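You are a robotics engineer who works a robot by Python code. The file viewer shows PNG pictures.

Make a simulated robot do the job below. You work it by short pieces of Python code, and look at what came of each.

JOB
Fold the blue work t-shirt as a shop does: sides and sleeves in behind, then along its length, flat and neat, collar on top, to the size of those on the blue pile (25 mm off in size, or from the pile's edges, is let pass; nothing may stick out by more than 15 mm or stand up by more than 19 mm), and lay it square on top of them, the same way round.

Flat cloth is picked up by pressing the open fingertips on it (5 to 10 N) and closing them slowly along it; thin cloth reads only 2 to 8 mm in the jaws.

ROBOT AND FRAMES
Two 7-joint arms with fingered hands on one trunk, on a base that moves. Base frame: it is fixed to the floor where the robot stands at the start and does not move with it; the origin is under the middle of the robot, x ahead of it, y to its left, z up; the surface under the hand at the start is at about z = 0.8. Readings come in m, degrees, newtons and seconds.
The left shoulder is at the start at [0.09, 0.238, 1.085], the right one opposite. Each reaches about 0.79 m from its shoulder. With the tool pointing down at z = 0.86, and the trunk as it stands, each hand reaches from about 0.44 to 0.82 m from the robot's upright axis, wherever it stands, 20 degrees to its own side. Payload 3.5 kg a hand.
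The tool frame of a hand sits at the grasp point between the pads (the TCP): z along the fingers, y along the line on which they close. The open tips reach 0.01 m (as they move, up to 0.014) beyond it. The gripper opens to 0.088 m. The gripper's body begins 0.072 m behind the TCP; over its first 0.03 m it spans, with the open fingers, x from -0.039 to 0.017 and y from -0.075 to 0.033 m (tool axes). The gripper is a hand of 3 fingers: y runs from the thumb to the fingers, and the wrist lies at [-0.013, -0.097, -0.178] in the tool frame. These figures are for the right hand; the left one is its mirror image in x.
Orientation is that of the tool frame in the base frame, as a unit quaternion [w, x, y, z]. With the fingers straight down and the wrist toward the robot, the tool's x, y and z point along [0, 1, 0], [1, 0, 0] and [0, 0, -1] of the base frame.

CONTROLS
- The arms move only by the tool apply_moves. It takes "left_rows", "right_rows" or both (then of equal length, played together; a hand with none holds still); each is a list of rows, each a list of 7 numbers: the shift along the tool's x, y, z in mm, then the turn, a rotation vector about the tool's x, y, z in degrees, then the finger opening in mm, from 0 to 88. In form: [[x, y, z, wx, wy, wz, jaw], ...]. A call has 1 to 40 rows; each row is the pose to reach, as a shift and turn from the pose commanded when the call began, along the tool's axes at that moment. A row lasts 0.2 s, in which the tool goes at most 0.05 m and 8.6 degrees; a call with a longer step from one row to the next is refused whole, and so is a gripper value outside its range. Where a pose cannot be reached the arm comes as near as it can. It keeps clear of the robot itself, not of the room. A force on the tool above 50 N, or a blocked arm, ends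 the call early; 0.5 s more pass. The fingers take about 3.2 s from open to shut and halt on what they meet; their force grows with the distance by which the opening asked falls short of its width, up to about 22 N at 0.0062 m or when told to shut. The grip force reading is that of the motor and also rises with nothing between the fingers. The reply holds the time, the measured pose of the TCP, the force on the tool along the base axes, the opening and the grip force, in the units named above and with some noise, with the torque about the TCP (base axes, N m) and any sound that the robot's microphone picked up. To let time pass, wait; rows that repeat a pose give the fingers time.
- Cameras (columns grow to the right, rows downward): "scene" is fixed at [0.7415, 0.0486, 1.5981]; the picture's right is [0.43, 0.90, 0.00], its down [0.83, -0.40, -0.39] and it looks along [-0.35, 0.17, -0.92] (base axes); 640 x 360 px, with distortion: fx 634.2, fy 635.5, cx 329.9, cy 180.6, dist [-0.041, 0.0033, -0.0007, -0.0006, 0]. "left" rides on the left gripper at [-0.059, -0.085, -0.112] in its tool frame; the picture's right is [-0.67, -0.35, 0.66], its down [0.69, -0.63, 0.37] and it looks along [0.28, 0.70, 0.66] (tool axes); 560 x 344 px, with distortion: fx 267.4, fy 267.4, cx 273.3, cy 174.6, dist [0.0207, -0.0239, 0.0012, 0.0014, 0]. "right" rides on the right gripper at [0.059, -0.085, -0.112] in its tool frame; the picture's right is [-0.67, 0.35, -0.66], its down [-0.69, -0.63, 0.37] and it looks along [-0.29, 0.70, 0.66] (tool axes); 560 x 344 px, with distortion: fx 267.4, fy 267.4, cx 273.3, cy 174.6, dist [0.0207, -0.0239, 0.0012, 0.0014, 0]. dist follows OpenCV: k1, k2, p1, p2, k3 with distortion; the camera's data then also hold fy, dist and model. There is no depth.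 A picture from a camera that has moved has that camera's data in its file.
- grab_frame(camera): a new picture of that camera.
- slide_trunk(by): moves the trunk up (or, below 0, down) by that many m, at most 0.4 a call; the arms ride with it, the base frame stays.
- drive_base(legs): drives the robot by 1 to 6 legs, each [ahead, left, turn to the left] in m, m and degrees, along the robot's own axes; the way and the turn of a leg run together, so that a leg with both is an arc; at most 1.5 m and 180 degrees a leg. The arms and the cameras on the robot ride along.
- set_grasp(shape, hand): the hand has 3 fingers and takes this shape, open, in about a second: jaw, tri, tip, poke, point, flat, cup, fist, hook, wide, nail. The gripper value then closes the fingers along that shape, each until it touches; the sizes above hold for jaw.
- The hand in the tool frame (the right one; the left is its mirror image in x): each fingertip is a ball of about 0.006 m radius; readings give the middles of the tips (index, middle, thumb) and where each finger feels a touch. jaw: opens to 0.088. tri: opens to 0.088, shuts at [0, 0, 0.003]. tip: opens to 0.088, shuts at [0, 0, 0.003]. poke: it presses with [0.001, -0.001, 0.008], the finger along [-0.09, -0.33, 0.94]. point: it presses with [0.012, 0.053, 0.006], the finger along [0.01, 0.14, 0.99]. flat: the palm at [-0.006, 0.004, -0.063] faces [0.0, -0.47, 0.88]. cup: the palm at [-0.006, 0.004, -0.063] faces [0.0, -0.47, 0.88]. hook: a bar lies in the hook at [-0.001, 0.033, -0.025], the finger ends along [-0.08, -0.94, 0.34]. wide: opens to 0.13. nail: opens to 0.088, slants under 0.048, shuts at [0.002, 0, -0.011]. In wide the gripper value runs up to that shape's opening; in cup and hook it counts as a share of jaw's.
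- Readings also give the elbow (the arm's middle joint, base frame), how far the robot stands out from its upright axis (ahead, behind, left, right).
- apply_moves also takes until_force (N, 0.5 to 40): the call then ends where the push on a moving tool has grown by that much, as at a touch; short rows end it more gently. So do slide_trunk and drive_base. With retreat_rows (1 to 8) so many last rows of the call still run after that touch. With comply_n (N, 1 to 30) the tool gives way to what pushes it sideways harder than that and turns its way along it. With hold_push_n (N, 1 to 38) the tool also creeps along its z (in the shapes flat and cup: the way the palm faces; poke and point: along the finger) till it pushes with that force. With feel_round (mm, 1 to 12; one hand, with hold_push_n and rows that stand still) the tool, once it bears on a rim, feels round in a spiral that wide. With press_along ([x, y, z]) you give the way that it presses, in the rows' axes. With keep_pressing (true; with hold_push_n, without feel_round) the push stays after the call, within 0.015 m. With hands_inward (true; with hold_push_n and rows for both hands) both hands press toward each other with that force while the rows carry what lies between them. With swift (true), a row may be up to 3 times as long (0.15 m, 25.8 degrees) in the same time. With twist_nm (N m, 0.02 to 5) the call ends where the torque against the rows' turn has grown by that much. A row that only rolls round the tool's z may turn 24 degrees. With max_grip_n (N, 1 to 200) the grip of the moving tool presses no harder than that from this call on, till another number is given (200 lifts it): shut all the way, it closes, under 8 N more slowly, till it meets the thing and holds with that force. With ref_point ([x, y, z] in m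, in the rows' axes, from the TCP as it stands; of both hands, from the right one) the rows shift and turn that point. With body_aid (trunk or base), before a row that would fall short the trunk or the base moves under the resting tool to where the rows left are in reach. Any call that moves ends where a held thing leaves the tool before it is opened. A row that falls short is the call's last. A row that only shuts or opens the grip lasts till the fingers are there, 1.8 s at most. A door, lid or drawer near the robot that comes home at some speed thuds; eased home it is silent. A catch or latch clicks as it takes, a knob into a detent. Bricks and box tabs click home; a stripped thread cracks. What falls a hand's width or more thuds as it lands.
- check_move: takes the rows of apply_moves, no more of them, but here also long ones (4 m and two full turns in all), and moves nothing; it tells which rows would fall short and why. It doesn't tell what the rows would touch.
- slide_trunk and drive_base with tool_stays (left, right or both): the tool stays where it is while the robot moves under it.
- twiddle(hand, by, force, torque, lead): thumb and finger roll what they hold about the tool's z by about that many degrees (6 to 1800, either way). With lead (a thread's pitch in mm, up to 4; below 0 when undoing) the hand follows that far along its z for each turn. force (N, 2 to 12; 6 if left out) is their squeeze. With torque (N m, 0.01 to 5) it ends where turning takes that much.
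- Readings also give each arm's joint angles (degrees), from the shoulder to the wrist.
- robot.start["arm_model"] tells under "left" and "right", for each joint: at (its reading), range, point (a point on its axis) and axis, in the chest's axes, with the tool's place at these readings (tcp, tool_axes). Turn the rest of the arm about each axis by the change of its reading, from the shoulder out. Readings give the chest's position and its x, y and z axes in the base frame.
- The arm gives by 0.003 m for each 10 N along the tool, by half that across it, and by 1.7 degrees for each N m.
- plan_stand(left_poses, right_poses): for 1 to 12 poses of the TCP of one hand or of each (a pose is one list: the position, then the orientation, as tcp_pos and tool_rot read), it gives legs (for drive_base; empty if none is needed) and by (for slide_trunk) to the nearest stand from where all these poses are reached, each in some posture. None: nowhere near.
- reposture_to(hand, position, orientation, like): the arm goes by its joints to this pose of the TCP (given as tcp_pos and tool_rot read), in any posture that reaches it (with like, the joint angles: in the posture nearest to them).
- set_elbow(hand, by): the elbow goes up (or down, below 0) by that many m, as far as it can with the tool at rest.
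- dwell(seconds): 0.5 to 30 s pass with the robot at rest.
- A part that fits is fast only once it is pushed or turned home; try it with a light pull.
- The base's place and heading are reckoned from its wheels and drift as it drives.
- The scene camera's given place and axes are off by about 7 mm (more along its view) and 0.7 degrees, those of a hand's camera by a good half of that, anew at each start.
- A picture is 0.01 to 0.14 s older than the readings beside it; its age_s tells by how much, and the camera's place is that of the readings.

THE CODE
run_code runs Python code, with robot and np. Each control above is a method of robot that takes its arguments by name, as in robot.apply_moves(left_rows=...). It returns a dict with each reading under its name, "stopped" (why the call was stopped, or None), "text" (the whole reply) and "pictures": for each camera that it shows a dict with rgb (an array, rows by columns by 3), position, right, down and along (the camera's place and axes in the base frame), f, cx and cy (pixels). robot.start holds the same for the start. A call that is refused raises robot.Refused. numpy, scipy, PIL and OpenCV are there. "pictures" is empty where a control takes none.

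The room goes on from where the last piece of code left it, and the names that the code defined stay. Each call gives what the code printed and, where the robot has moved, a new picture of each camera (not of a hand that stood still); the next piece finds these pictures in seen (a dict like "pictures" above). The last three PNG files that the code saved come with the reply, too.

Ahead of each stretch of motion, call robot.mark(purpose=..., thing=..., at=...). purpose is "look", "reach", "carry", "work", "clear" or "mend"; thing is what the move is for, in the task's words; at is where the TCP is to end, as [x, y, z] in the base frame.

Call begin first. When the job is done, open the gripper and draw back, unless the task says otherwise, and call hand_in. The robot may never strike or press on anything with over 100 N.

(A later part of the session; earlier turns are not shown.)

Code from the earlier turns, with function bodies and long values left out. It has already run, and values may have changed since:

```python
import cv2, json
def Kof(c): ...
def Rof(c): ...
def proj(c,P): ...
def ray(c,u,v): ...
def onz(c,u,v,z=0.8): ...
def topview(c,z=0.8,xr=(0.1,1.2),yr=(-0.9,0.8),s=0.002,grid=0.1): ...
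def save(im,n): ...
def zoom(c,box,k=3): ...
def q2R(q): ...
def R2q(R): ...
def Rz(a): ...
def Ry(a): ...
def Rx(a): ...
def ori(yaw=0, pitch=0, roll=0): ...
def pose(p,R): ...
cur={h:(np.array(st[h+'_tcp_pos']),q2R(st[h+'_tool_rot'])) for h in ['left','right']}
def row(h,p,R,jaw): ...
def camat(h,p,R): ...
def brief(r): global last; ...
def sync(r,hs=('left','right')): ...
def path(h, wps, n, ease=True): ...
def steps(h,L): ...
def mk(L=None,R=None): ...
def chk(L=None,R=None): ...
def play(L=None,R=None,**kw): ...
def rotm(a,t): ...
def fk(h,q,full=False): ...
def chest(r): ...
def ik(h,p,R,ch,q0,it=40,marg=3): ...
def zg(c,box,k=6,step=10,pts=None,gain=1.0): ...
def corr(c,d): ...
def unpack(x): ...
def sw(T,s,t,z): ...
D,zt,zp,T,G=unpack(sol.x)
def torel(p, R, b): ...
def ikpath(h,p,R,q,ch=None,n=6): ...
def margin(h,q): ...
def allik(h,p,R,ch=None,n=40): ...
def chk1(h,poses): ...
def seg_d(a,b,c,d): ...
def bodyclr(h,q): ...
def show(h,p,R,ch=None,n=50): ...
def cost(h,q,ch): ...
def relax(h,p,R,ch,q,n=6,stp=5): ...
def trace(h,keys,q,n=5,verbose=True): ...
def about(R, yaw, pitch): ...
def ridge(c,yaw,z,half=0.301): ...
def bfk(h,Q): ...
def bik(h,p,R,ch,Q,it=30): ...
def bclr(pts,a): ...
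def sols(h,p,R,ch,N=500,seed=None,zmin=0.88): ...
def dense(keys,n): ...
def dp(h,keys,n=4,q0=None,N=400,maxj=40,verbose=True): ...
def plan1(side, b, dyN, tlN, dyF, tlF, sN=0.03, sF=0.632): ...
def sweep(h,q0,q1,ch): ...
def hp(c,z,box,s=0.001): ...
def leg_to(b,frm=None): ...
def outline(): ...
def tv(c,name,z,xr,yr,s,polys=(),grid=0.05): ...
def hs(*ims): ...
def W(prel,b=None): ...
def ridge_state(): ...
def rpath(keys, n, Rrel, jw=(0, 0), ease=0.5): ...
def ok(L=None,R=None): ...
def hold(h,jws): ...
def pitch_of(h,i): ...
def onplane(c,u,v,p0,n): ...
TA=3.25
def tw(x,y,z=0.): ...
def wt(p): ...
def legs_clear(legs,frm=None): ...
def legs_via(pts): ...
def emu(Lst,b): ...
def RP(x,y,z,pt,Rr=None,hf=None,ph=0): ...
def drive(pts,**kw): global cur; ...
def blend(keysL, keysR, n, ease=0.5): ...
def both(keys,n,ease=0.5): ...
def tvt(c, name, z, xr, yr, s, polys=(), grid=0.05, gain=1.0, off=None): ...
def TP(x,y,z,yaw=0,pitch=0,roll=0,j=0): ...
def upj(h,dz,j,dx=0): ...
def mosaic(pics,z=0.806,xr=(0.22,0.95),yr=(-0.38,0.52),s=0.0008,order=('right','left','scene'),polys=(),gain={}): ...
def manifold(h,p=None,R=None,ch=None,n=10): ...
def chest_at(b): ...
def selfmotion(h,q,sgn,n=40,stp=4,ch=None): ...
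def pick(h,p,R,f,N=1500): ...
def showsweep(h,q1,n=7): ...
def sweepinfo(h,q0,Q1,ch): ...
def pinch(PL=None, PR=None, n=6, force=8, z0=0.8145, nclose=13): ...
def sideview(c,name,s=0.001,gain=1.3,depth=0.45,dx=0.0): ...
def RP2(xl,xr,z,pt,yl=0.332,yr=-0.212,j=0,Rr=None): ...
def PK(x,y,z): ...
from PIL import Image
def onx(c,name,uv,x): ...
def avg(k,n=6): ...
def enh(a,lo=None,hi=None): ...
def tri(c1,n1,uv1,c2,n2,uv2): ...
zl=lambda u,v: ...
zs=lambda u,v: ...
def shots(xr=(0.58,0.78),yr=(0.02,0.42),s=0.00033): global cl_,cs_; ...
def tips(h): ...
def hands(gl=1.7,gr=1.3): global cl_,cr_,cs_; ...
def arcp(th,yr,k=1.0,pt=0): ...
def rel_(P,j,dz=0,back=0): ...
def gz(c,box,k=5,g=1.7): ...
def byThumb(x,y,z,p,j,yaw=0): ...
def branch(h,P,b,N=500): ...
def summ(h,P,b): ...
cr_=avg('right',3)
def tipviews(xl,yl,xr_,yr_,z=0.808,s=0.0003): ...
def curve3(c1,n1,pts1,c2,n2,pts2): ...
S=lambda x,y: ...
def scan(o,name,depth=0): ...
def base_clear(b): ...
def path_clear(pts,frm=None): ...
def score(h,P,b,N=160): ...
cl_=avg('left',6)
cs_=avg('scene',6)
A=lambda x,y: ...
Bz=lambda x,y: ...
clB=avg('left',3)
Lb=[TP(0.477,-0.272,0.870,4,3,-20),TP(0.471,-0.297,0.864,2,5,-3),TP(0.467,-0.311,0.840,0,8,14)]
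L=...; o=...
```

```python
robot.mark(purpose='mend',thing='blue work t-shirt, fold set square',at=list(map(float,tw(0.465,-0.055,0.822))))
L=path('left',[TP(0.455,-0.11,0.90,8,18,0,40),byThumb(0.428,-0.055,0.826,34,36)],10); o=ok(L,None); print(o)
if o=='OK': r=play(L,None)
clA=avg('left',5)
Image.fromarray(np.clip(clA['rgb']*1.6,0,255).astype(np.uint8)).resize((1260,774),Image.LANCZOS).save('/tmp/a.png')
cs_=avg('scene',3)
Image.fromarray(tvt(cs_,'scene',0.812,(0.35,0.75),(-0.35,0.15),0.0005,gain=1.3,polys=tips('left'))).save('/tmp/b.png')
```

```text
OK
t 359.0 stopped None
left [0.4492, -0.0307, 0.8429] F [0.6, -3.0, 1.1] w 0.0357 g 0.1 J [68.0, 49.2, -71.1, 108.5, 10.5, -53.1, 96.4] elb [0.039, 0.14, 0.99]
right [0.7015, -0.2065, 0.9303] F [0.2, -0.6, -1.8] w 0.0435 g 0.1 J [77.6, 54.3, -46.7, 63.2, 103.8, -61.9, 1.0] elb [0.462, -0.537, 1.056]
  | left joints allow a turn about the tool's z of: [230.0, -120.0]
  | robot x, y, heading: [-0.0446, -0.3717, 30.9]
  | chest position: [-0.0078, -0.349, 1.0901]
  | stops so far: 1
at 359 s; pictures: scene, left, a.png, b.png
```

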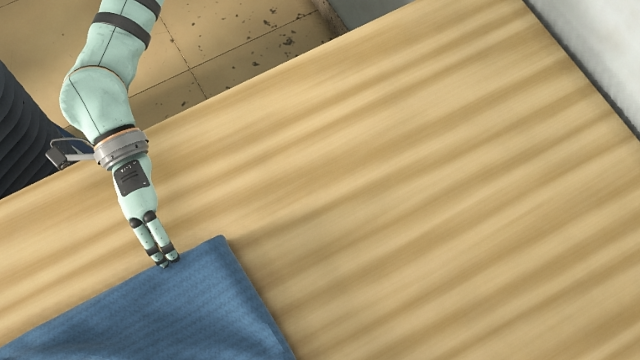

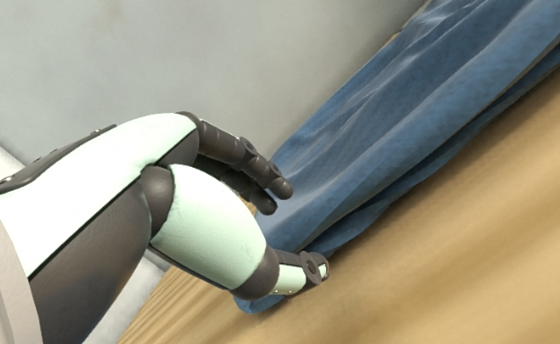

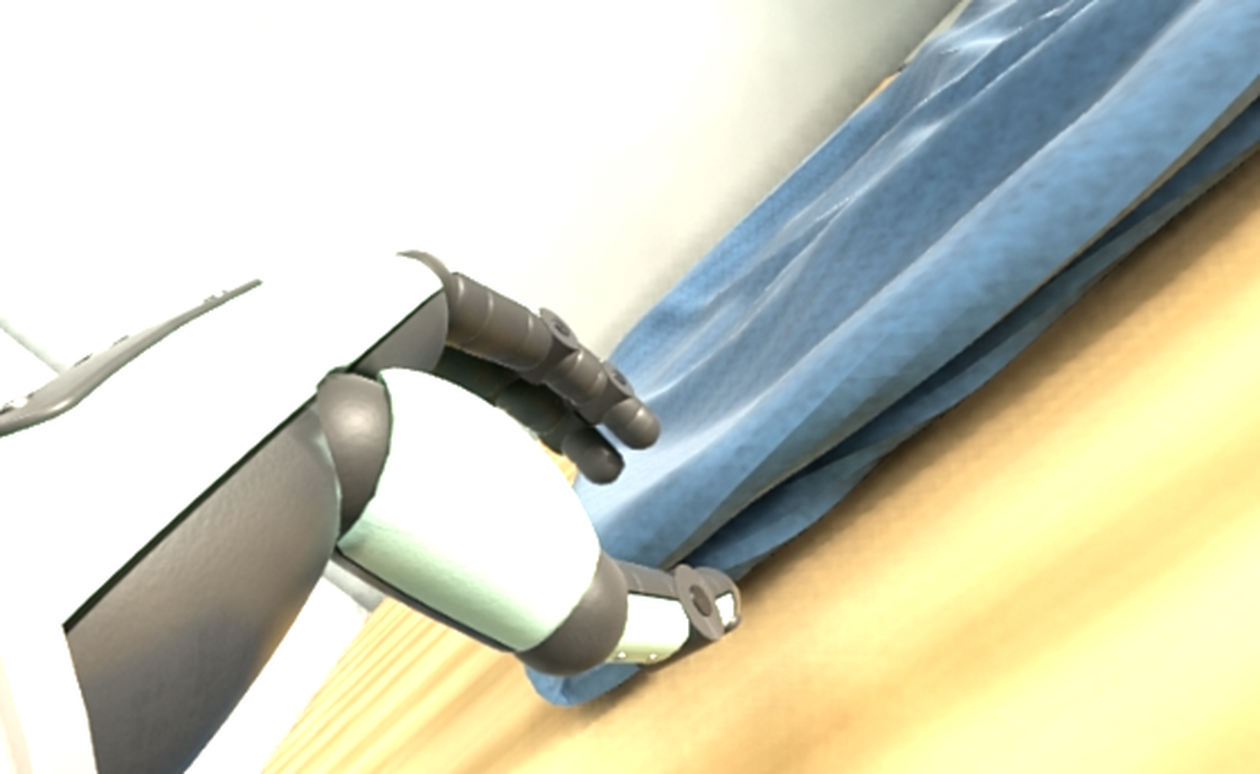

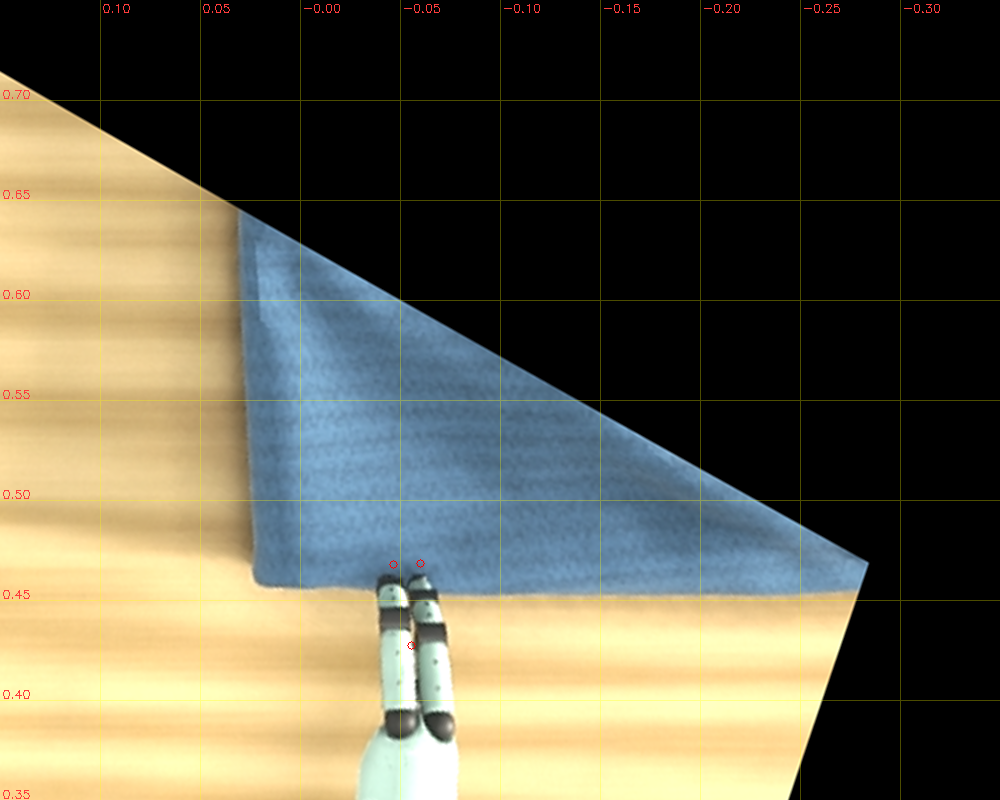

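```python
def planeview(c,name,P0,u,v,ur,vr,s,gain=1.8,grid=0.01):
    cc=corr(c,D[name]); us=np.arange(ur[0],ur[1],s*np.sign(ur[1]-ur[0])); vs=np.arange(vr[1],vr[0],-s); Uu,Vv=np.meshgrid(us,vs)
    P=np.array(P0)+Uu[...,None]*np.array(u)+Vv[...,None]*np.array(v); P=P.reshape(-1,3)@Rz(TA).T
    uv=proj(cc,P).reshape(*Uu.shape,2).astype(np.float32)
    im=np.clip(cv2.remap(cc['rgb'].astype(np.float32),uv[...,0],uv[...,1],cv2.INTER_CUBIC)*gain,0,255).astype(np.uint8)
    for z in np.arange(np.ceil(vr[0]/grid)*grid,vr[1],grid):
        y=int((vr[1]-z)/s); cv2.line(im,(0,y),(im.shape[1],y),(255,255,0),1); cv2.putText(im,f'{z:.2f}',(2,y-2),0,0.4,(255,0,0),1)
    for a in np.arange(np.ceil(min(ur)/0.02)*0.02,max(ur),0.02):
        x=int(abs(a-ur[0])/s); cv2.line(im,(x,0),(x,15),(255,0,0),1); cv2.putText(im,f'{a:.2f}',(x+2,12),0,0.4,(255,0,0),1)
    return im
Image.fromarray(np.vstack([planeview(clA,'left',(x,0,0),(0,1,0),(0,0,1),(0.05,-0.2),(0.78,0.86),0.0002) for x in (0.455,0.463)])).save('/tmp/a.png')
```

```text
at 359 s; pictures: a.png
```

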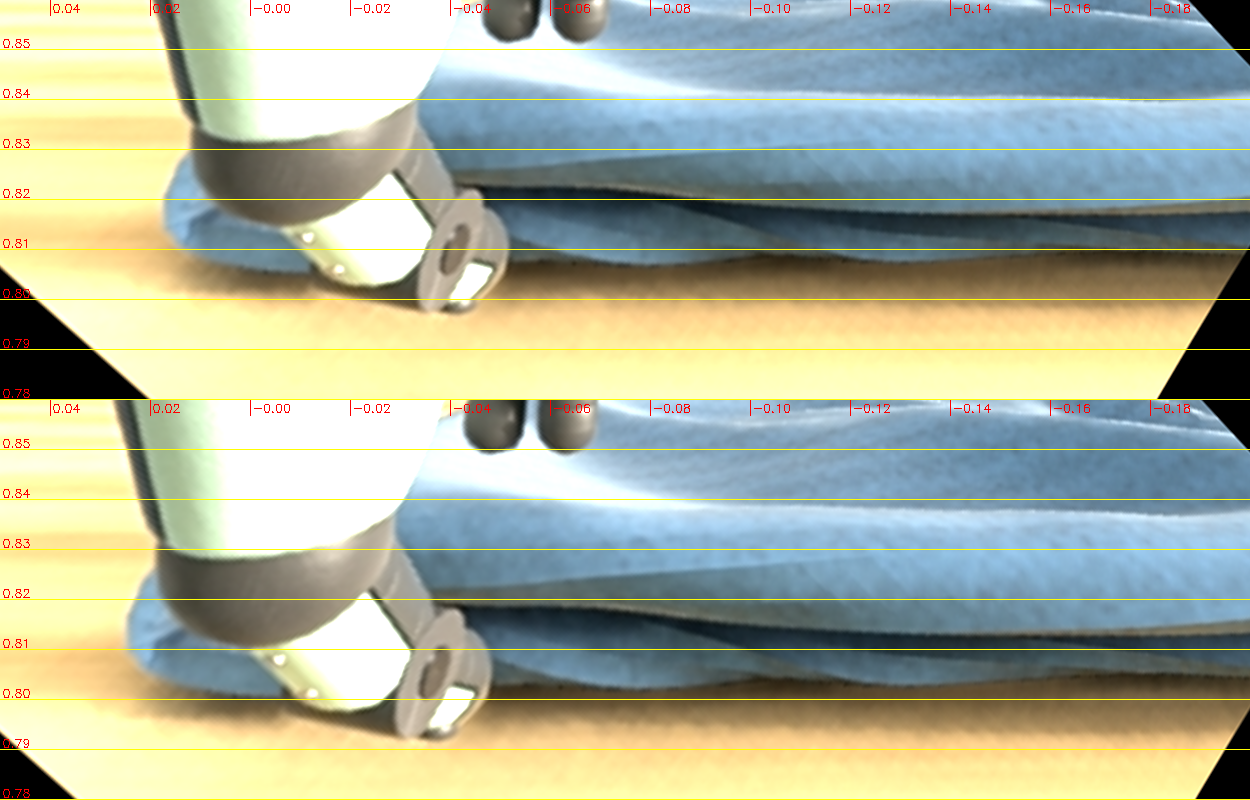

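```python
L=[byThumb(x,-0.055,z,p,j) for x,z,p,j in [(0.434,0.821,38,36),(0.443,0.8185,42,36),(0.453,0.8180,44,35),(0.461,0.8180,44,34),(0.466,0.8185,44,31),(0.467,0.819,43,26),(0.467,0.8195,42,21),(0.467,0.820,41,16),(0.467,0.8205,40,11),(0.467,0.821,40,6),(0.467,0.821,40,0),(0.467,0.821,40,0)]]
o=ok(L,None); print(o)
if o=='OK': r=play(L,None)
clA=avg('left',3)
Image.fromarray(np.clip(clA['rgb']*1.6,0,255).astype(np.uint8)).resize((1260,774),Image.LANCZOS).save('/tmp/a.png')
print(wt(cur['left'][0]))
```

```text
OK
t 361.9 stopped None
left [0.4726, -0.0293, 0.8279] F [-1.6, -1.9, 0.7] w 0.0 g 6.7 J [63.3, 44.1, -68.7, 101.1, -4.8, -47.3, 100.3] elb [0.043, 0.124, 0.959]
right [0.7016, -0.2067, 0.9303] F [-0.2, -0.2, -1.7] w 0.0435 g 0.1 J [77.6, 54.3, -46.7, 63.2, 103.8, -61.9, 1.0] elb [0.462, -0.537, 1.056]
  | left joints allow a turn about the tool's z of: [260.0, -110.0]
  | robot x, y, heading: [-0.0446, -0.3717, 30.9]
  | chest position: [-0.0078, -0.349, 1.0901]
  | stops so far: 1
[ 0.47005093 -0.055       0.82747625]
at 362 s; pictures: scene, left, a.png
```

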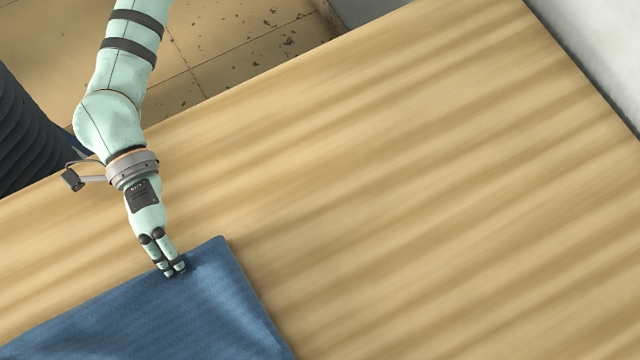

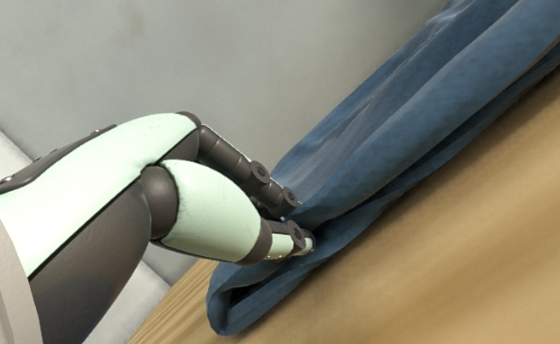

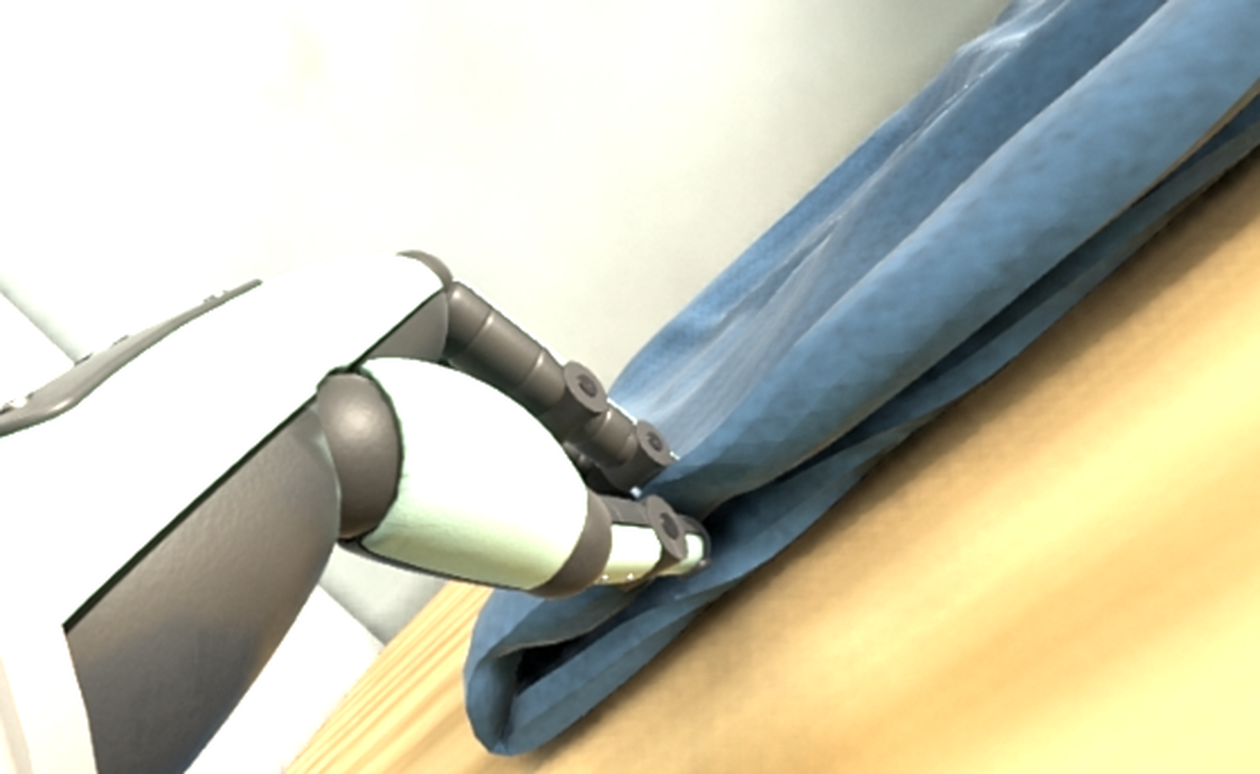

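```python
L=[TP(0.470,-0.055,0.830,0,40,0,0)]+path('left',[TP(0.471,-0.051,0.848,0,42,0,0),TP(0.472,-0.039,0.864,0,44,0,0),TP(0.473,-0.027,0.853,0,44,0,0),TP(0.474,-0.024,0.838,0,44,0,0)],11)[1:]
o=ok(L,None); print(o)
if o=='OK': r=play(L,None)
hands()
Image.fromarray(tvt(cs_,'scene',0.818,(0.35,0.75),(-0.35,0.15),0.0005,gain=1.3)).save('/tmp/b.png')
```

```text
OK
t 364.5 stopped None
left [0.4747, 0.0022, 0.8384] F [-1.7, -2.1, 3.6] w 0.0 g 21.8 J [60.7, 46.5, -65.2, 99.1, -12.6, -40.6, 102.3] elb [0.026, 0.131, 0.957]
right [0.7016, -0.2066, 0.9303] F [-0.1, -0.4, -1.7] w 0.0435 g 0.0 J [77.6, 54.3, -46.7, 63.2, 103.8, -61.9, 0.9] elb [0.462, -0.537, 1.056]
  | left joints allow a turn about the tool's z of: [290.0, -120.0]
  | robot x, y, heading: [-0.0446, -0.3717, 30.9]
  | chest position: [-0.0079, -0.349, 1.0903]
  | stops so far: 1
at 365 s; pictures: scene, left, a.png, b.png
```

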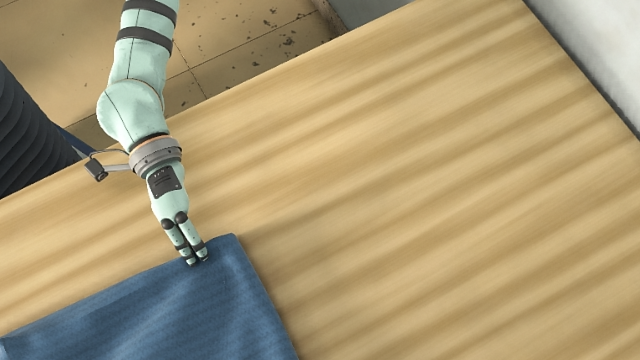

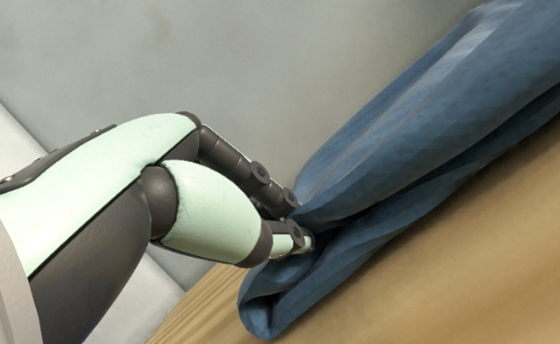

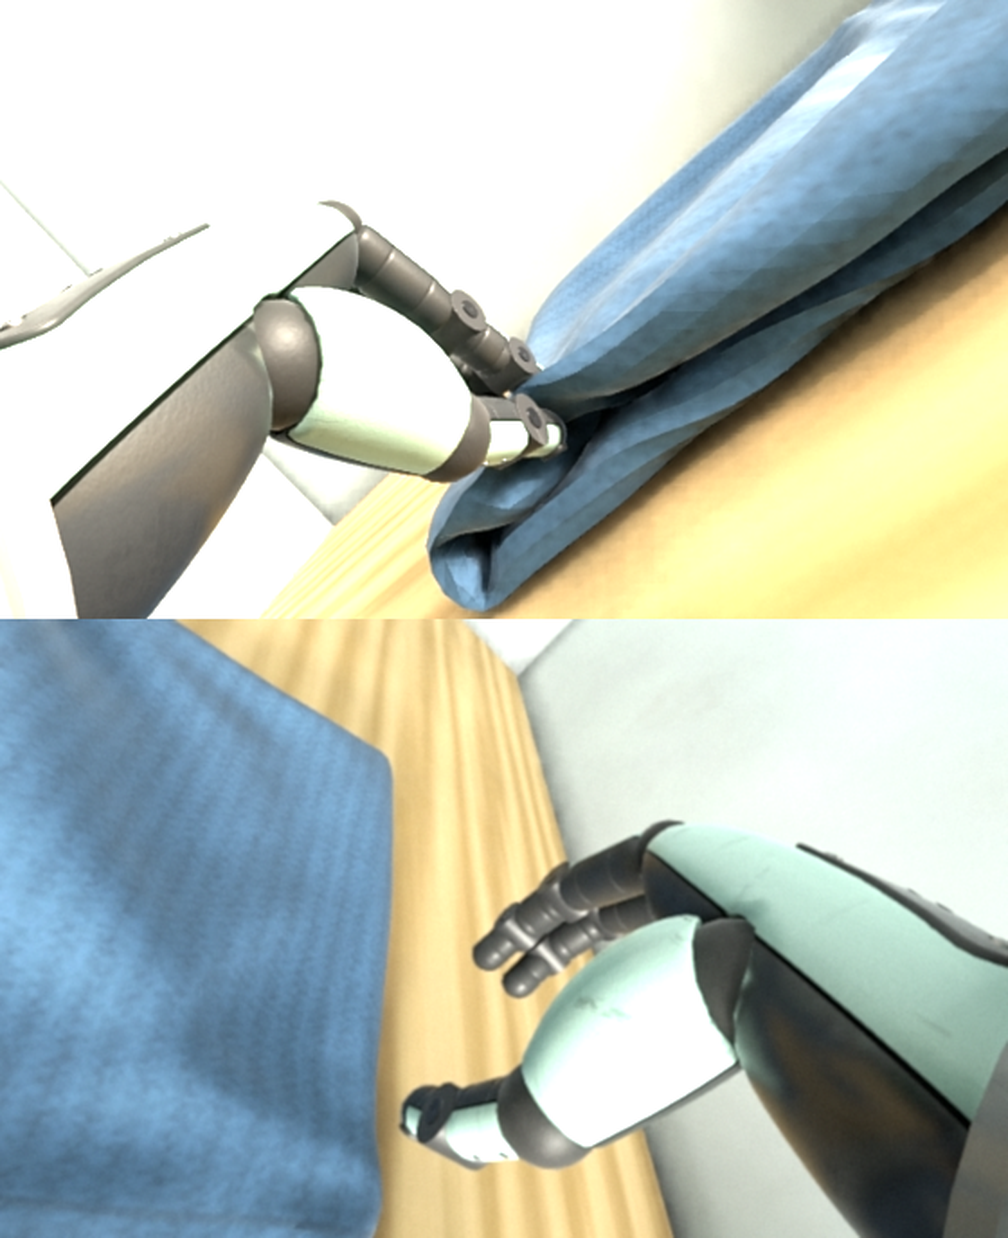

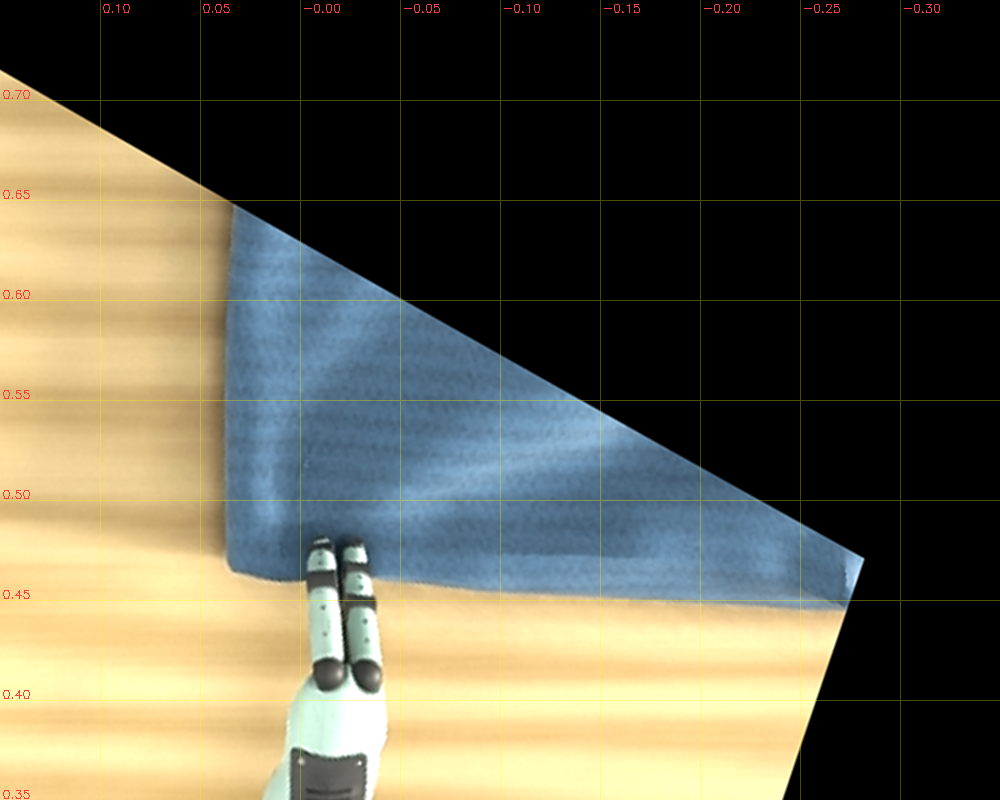

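```python
robot.mark(purpose='clear',thing='blue work t-shirt, near edge',at=list(map(float,tw(0.44,-0.02,0.86))))
L=[TP(0.474,-0.024,0.831,0,44,0,0)]+[byThumb(x,-0.024,z,44,j) for x,z,j in [(0.471,0.823,6),(0.470,0.8215,12),(0.467,0.8205,18),(0.460,0.820,24),(0.450,0.821,29),(0.440,0.825,33),(0.430,0.835,34)]]
o=ok(L,None); print(o)
if o=='OK': r=play(L,None)
import itertools
for B in [(0.02,-0.10,30),(0.02,-0.10,38),(0.02,-0.16,38),(0.02,-0.14,45),(0.02,-0.18,45),(0.02,-0.16,33),(0.02,-0.21,50)]:
    s=[[score('left',TP(0.49,0.022,0.813,yw,p),B) for yw,p in [(45,0),(45,-12),(45,-24),(60,0),(60,-12)]],[score('right',TP(0.71,0.02,0.813,yw,p),B) for yw,p in [(65,0),(65,-12),(65,-24),(80,0),(80,-12)]]]
    print(B,round(base_clear(B),3),legs_clear([[0,0,0]],B)[0],np.round(s[0]),np.round(s[1]))
```

```text
OK
t 366.6 stopped None
left [0.4458, 0.0001, 0.8537] F [0.1, -1.1, -0.1] w 0.034 g 0.0 J [59.3, 51.4, -64.7, 107.6, -9.4, -44.8, 102.0] elb [0.005, 0.144, 0.966]
right [0.7014, -0.2066, 0.9304] F [0.6, 0.0, -1.4] w 0.0435 g 0.0 J [77.6, 54.3, -46.7, 63.2, 103.8, -61.9, 0.9] elb [0.462, -0.537, 1.056]
  | left joints allow a turn about the tool's z of: [290.0, -120.0]
  | robot x, y, heading: [-0.0446, -0.3717, 30.9]
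  | chest position: [-0.0082, -0.349, 1.0902]
  | stops so far: 1
(0.02, -0.1, 30) 0.072 0.032 [19. 31. 37.  6. 22.] [66. 55. 36. 57. 48.]
(0.02, -0.1, 38) 0.092 0.031 [ 0. 25. 25.  0.  0.] [65. 68. 55. 61. 62.]
(0.02, -0.16, 38) 0.045 0.035 [31. 33. 33. 17. 29.] [68. 56. 36. 59. 49.]
(0.02, -0.14, 45) 0.077 0.036 [0 0 0 0 0] [63. 70. 58. 57. 65.]
(0.02, -0.18, 45) 0.049 0.038 [25. 26. 24.  0.  0.] [69. 63. 47. 65. 57.]
(0.02, -0.16, 33) 0.03 0.035 [29. 38. 41. 18. 24.] [60. 45. -1. 49. 36.]
(0.02, -0.21, 50) 0.041 0.043 [0 0 0 0 0] [69. 63. 47. 66. 57.]
at 367 s; pictures: scene, left
```

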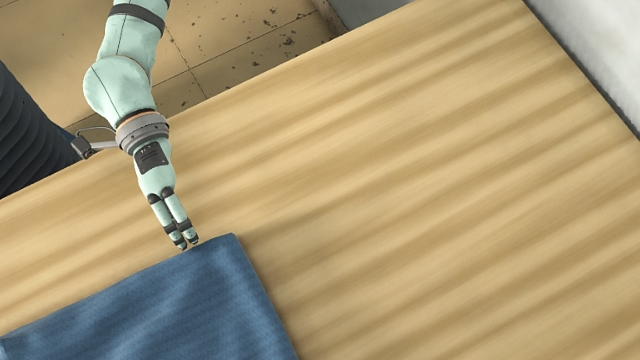

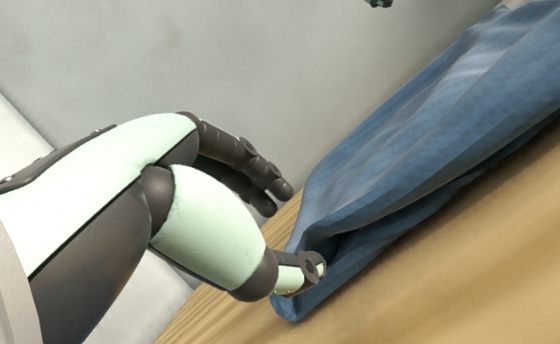

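```python
BB=(0.02,-0.15,37)
robot.mark(purpose='reach',thing='blue work t-shirt, folded edge',at=list(map(float,tw(0.71,0.022,0.813))))
HL=emu([TP(0.49,0.02,0.92,50,-10,0,32)],BB)[0]; HR=emu([TP(0.71,0.02,0.92,70,-10,0,32)],BB)[0]; print(wt(HL[0]),wt(HR[0]))
L=path('left',[TP(0.435,-0.06,0.90,10,28,0,34),HL],15); R=path('right',[HR],15)
o=ok(L,R); print(o,steps('left',L))
pts=[(-0.045,-0.22,37),BB]; print(path_clear(pts),legs_clear(legs_via(pts)))
if o=='OK': r=play(L,R)
hands(gr=1.5)
Image.fromarray(tvt(cl_,'left',0.815,(0.42,0.8),(-0.36,0.06),0.0004,gain=1.5)).save('/tmp/c.png')
Image.fromarray(tvt(cr_,'right',0.815,(0.42,0.8),(-0.36,0.06),0.0004,gain=1.5)).save('/tmp/b.png')
```

```text
[ 0.42838535 -0.24949988  0.92      ] [ 0.6471397  -0.27287797  0.92      ]
OK (np.float64(0.02108421126046963), np.float64(5.656999264903597))
[np.float64(0.035), np.float64(0.036)] (np.float64(0.034), (np.float64(0.02), np.float64(-0.15), 37.0))
t 370.1 stopped None
left [0.4429, -0.2265, 0.9197] F [-0.3, -2.2, 2.6] w 0.0337 g 0.0 J [101.5, 10.2, -67.0, 80.3, 104.7, -128.4, 147.8] elb [0.213, -0.038, 1.088]
right [0.6603, -0.2365, 0.9201] F [1.5, -1.4, -0.2] w 0.033 g 0.0 J [84.2, 54.7, -54.9, 64.6, 110.8, -84.2, 14.1] elb [0.464, -0.526, 1.081]
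  | left joints allow a turn about the tool's z of: [160.0, -30.0]
  | right joints allow a turn about the tool's z of: [110.0, -30.0]
  | robot x, y, heading: [-0.0446, -0.3717, 30.9]
  | chest position: [-0.0071, -0.3499, 1.0904]
  | stops so far: 1
at 370 s; pictures: scene, right, left, a.png, c.png, b.png
```

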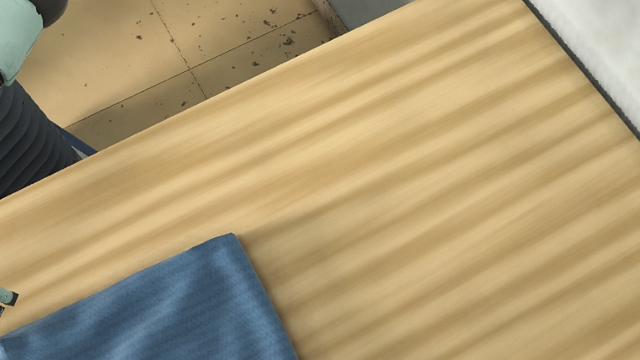

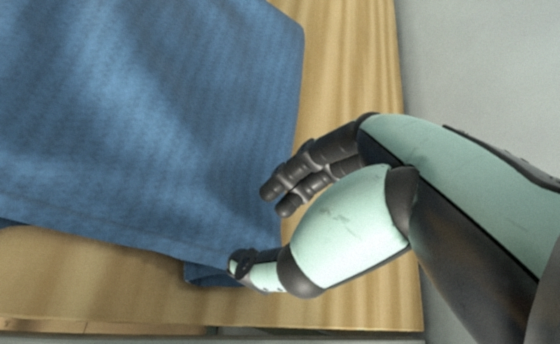

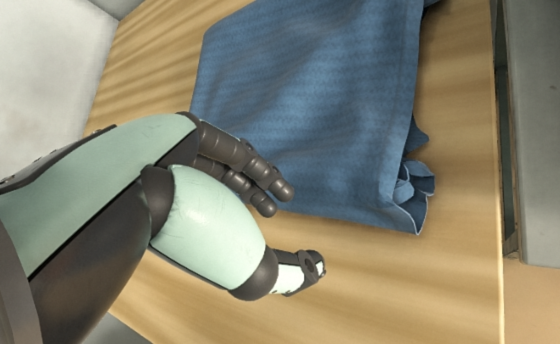

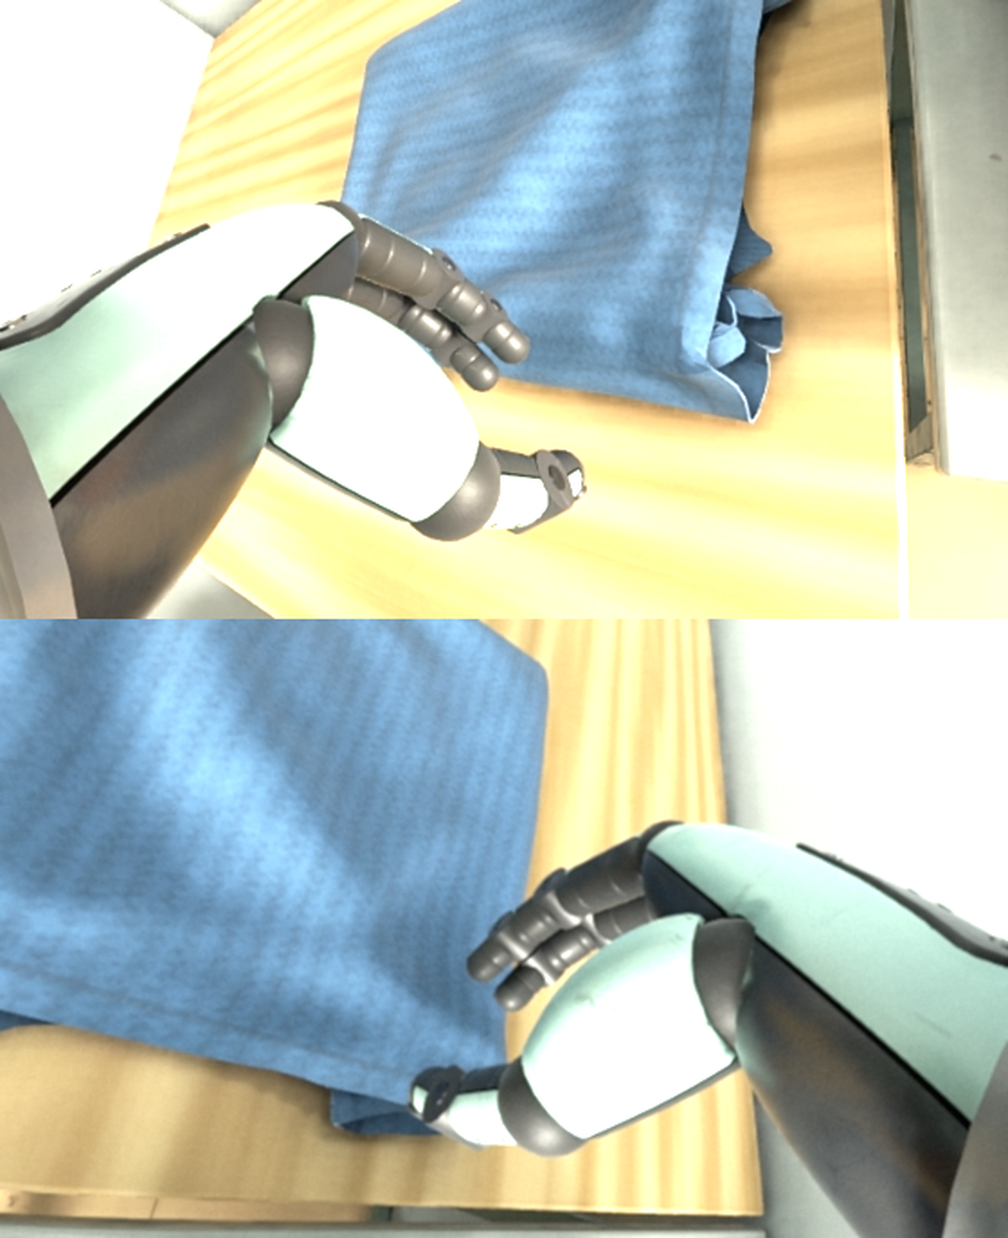

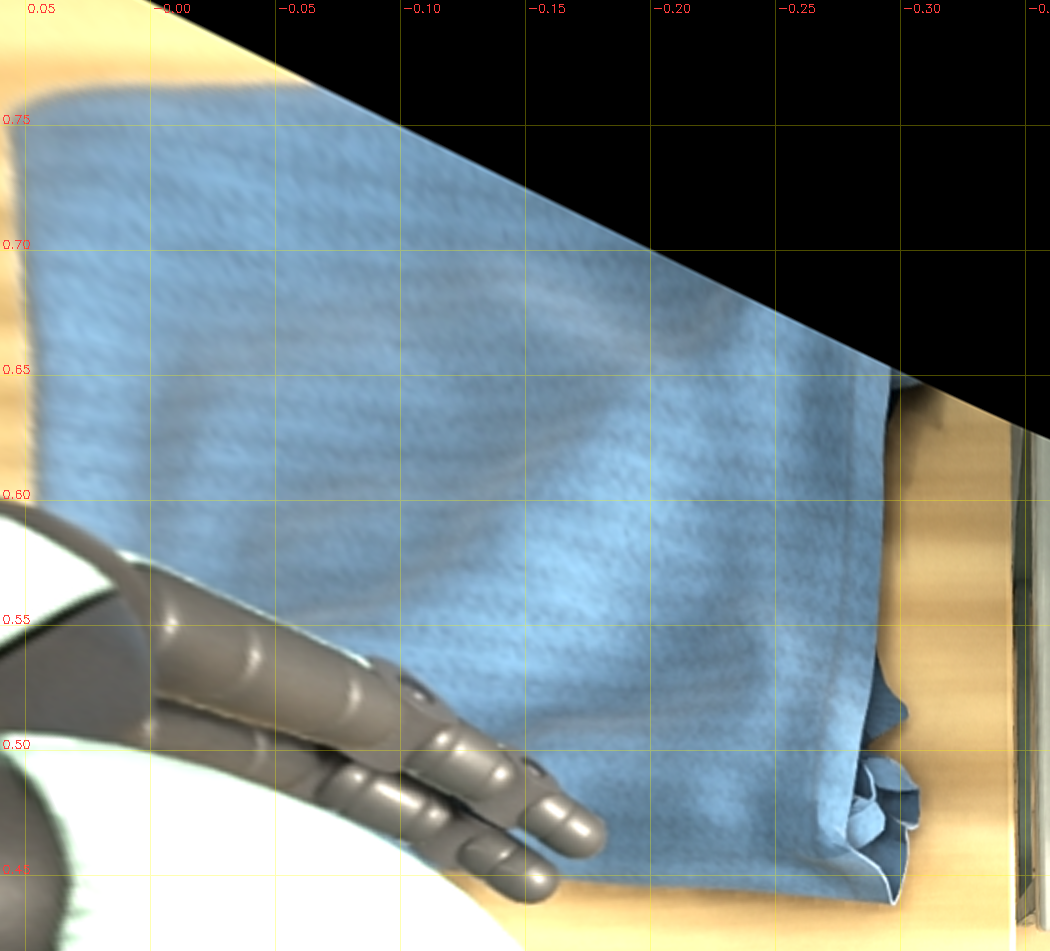

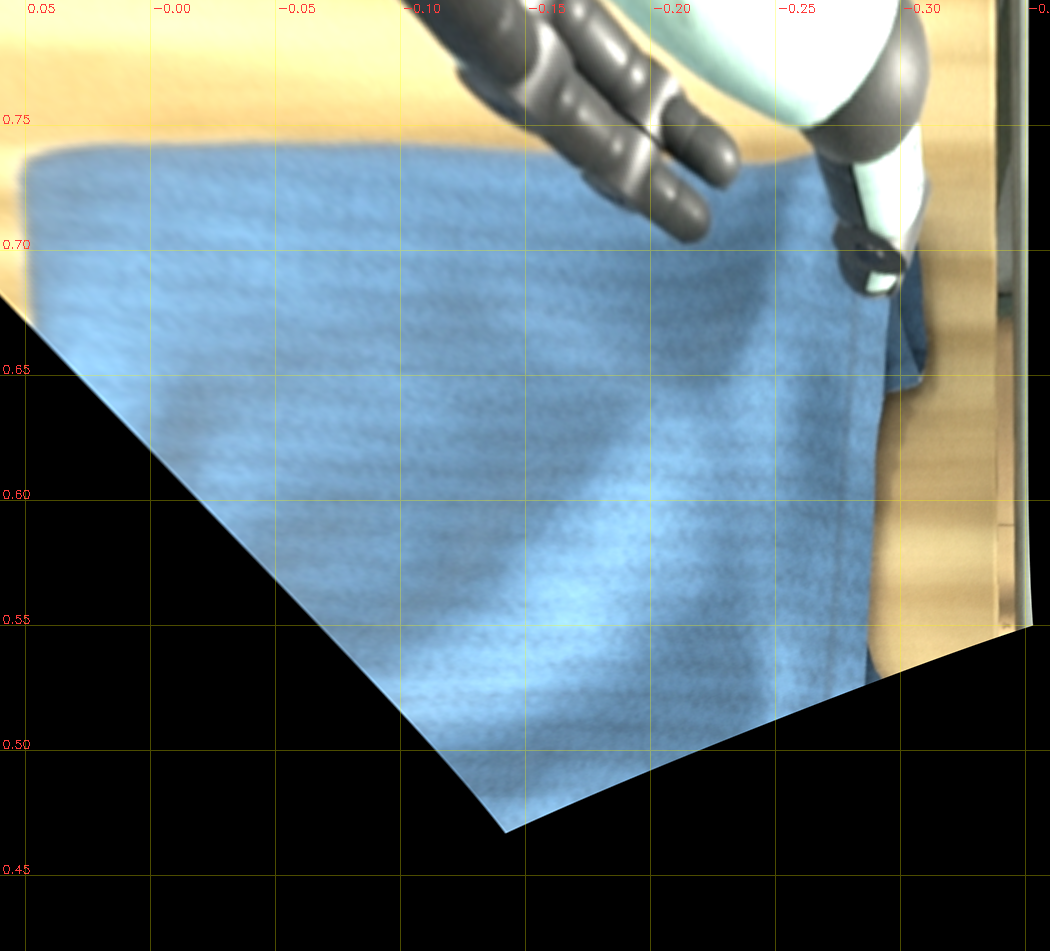

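```python
r=drive(pts)
def byF(x,y,z,yaw,p,j):
    Rm=ori(TA+yaw,p,0); off=Rm@np.array([0,(j/2000+0.006),0.003]); return (tw(x,y,z)-off,Rm,j)
YL,YR=52,80
PL=byF(0.535,0.050,0.85,YL,-15,52); PR=byF(0.680,0.050,0.85,YR,-15,44)
L=path('left',[PL],7); R=path('right',[PR],7)
o=ok(L+[byF(0.535,0.050,0.807,YL,-15,52)],R+[byF(0.680,0.050,0.807,YR,-15,44)]); print(o)
if o=='OK' and not r['stopped']: r=play(L,R)
hands(gr=1.5); tipviews(0.52,0.02,0.68,0.02,z=0.818)
Image.fromarray(tvt(cs_,'scene',0.818,(0.35,0.75),(-0.35,0.15),0.0005,gain=1.3,polys=tips('left')+tips('right'))).save('/tmp/b.png')
```

```text
t 372.8 stopped None
left [0.489, 0.0492, 0.9206] F [-1.3, -2.3, 1.3] w 0.0337 g 0.0 J [101.5, 10.3, -67.0, 80.5, 104.8, -128.4, 148.0] elb [0.24, 0.213, 1.089]
right [0.7066, 0.0623, 0.9207] F [0.0, 0.0, -0.7] w 0.0326 g 0.1 J [84.1, 54.9, -54.9, 64.8, 110.8, -84.2, 14.2] elb [0.543, -0.246, 1.082]
  | robot x, y, heading: [0.0253, -0.1397, 37.3]
  | chest position: [0.0552, -0.1215, 1.0905]
  | stops so far: 1
OK
t 375.3 stopped None
left [0.5142, 0.0568, 0.8612] F [-1.3, -2.3, 3.8] w 0.051 g 0.0 J [95.1, 5.0, -66.1, 67.6, 94.7, -118.9, 136.0] elb [0.242, 0.195, 1.048]
right [0.673, 0.063, 0.8598] F [3.1, -2.2, 2.0] w 0.0432 g 0.1 J [79.5, 51.7, -56.3, 67.2, 110.1, -84.7, 8.0] elb [0.539, -0.24, 1.053]
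  | left joints allow a turn about the tool's z of: [130.0, -30.0]
  | right joints allow a turn about the tool's z of: [120.0, -40.0]
  | robot x, y, heading: [0.0252, -0.1399, 37.3]
  | chest position: [0.0551, -0.1212, 1.0905]
  | stops so far: 1
at 375 s; pictures: scene, right, left, a.png, c.png, b.png
```

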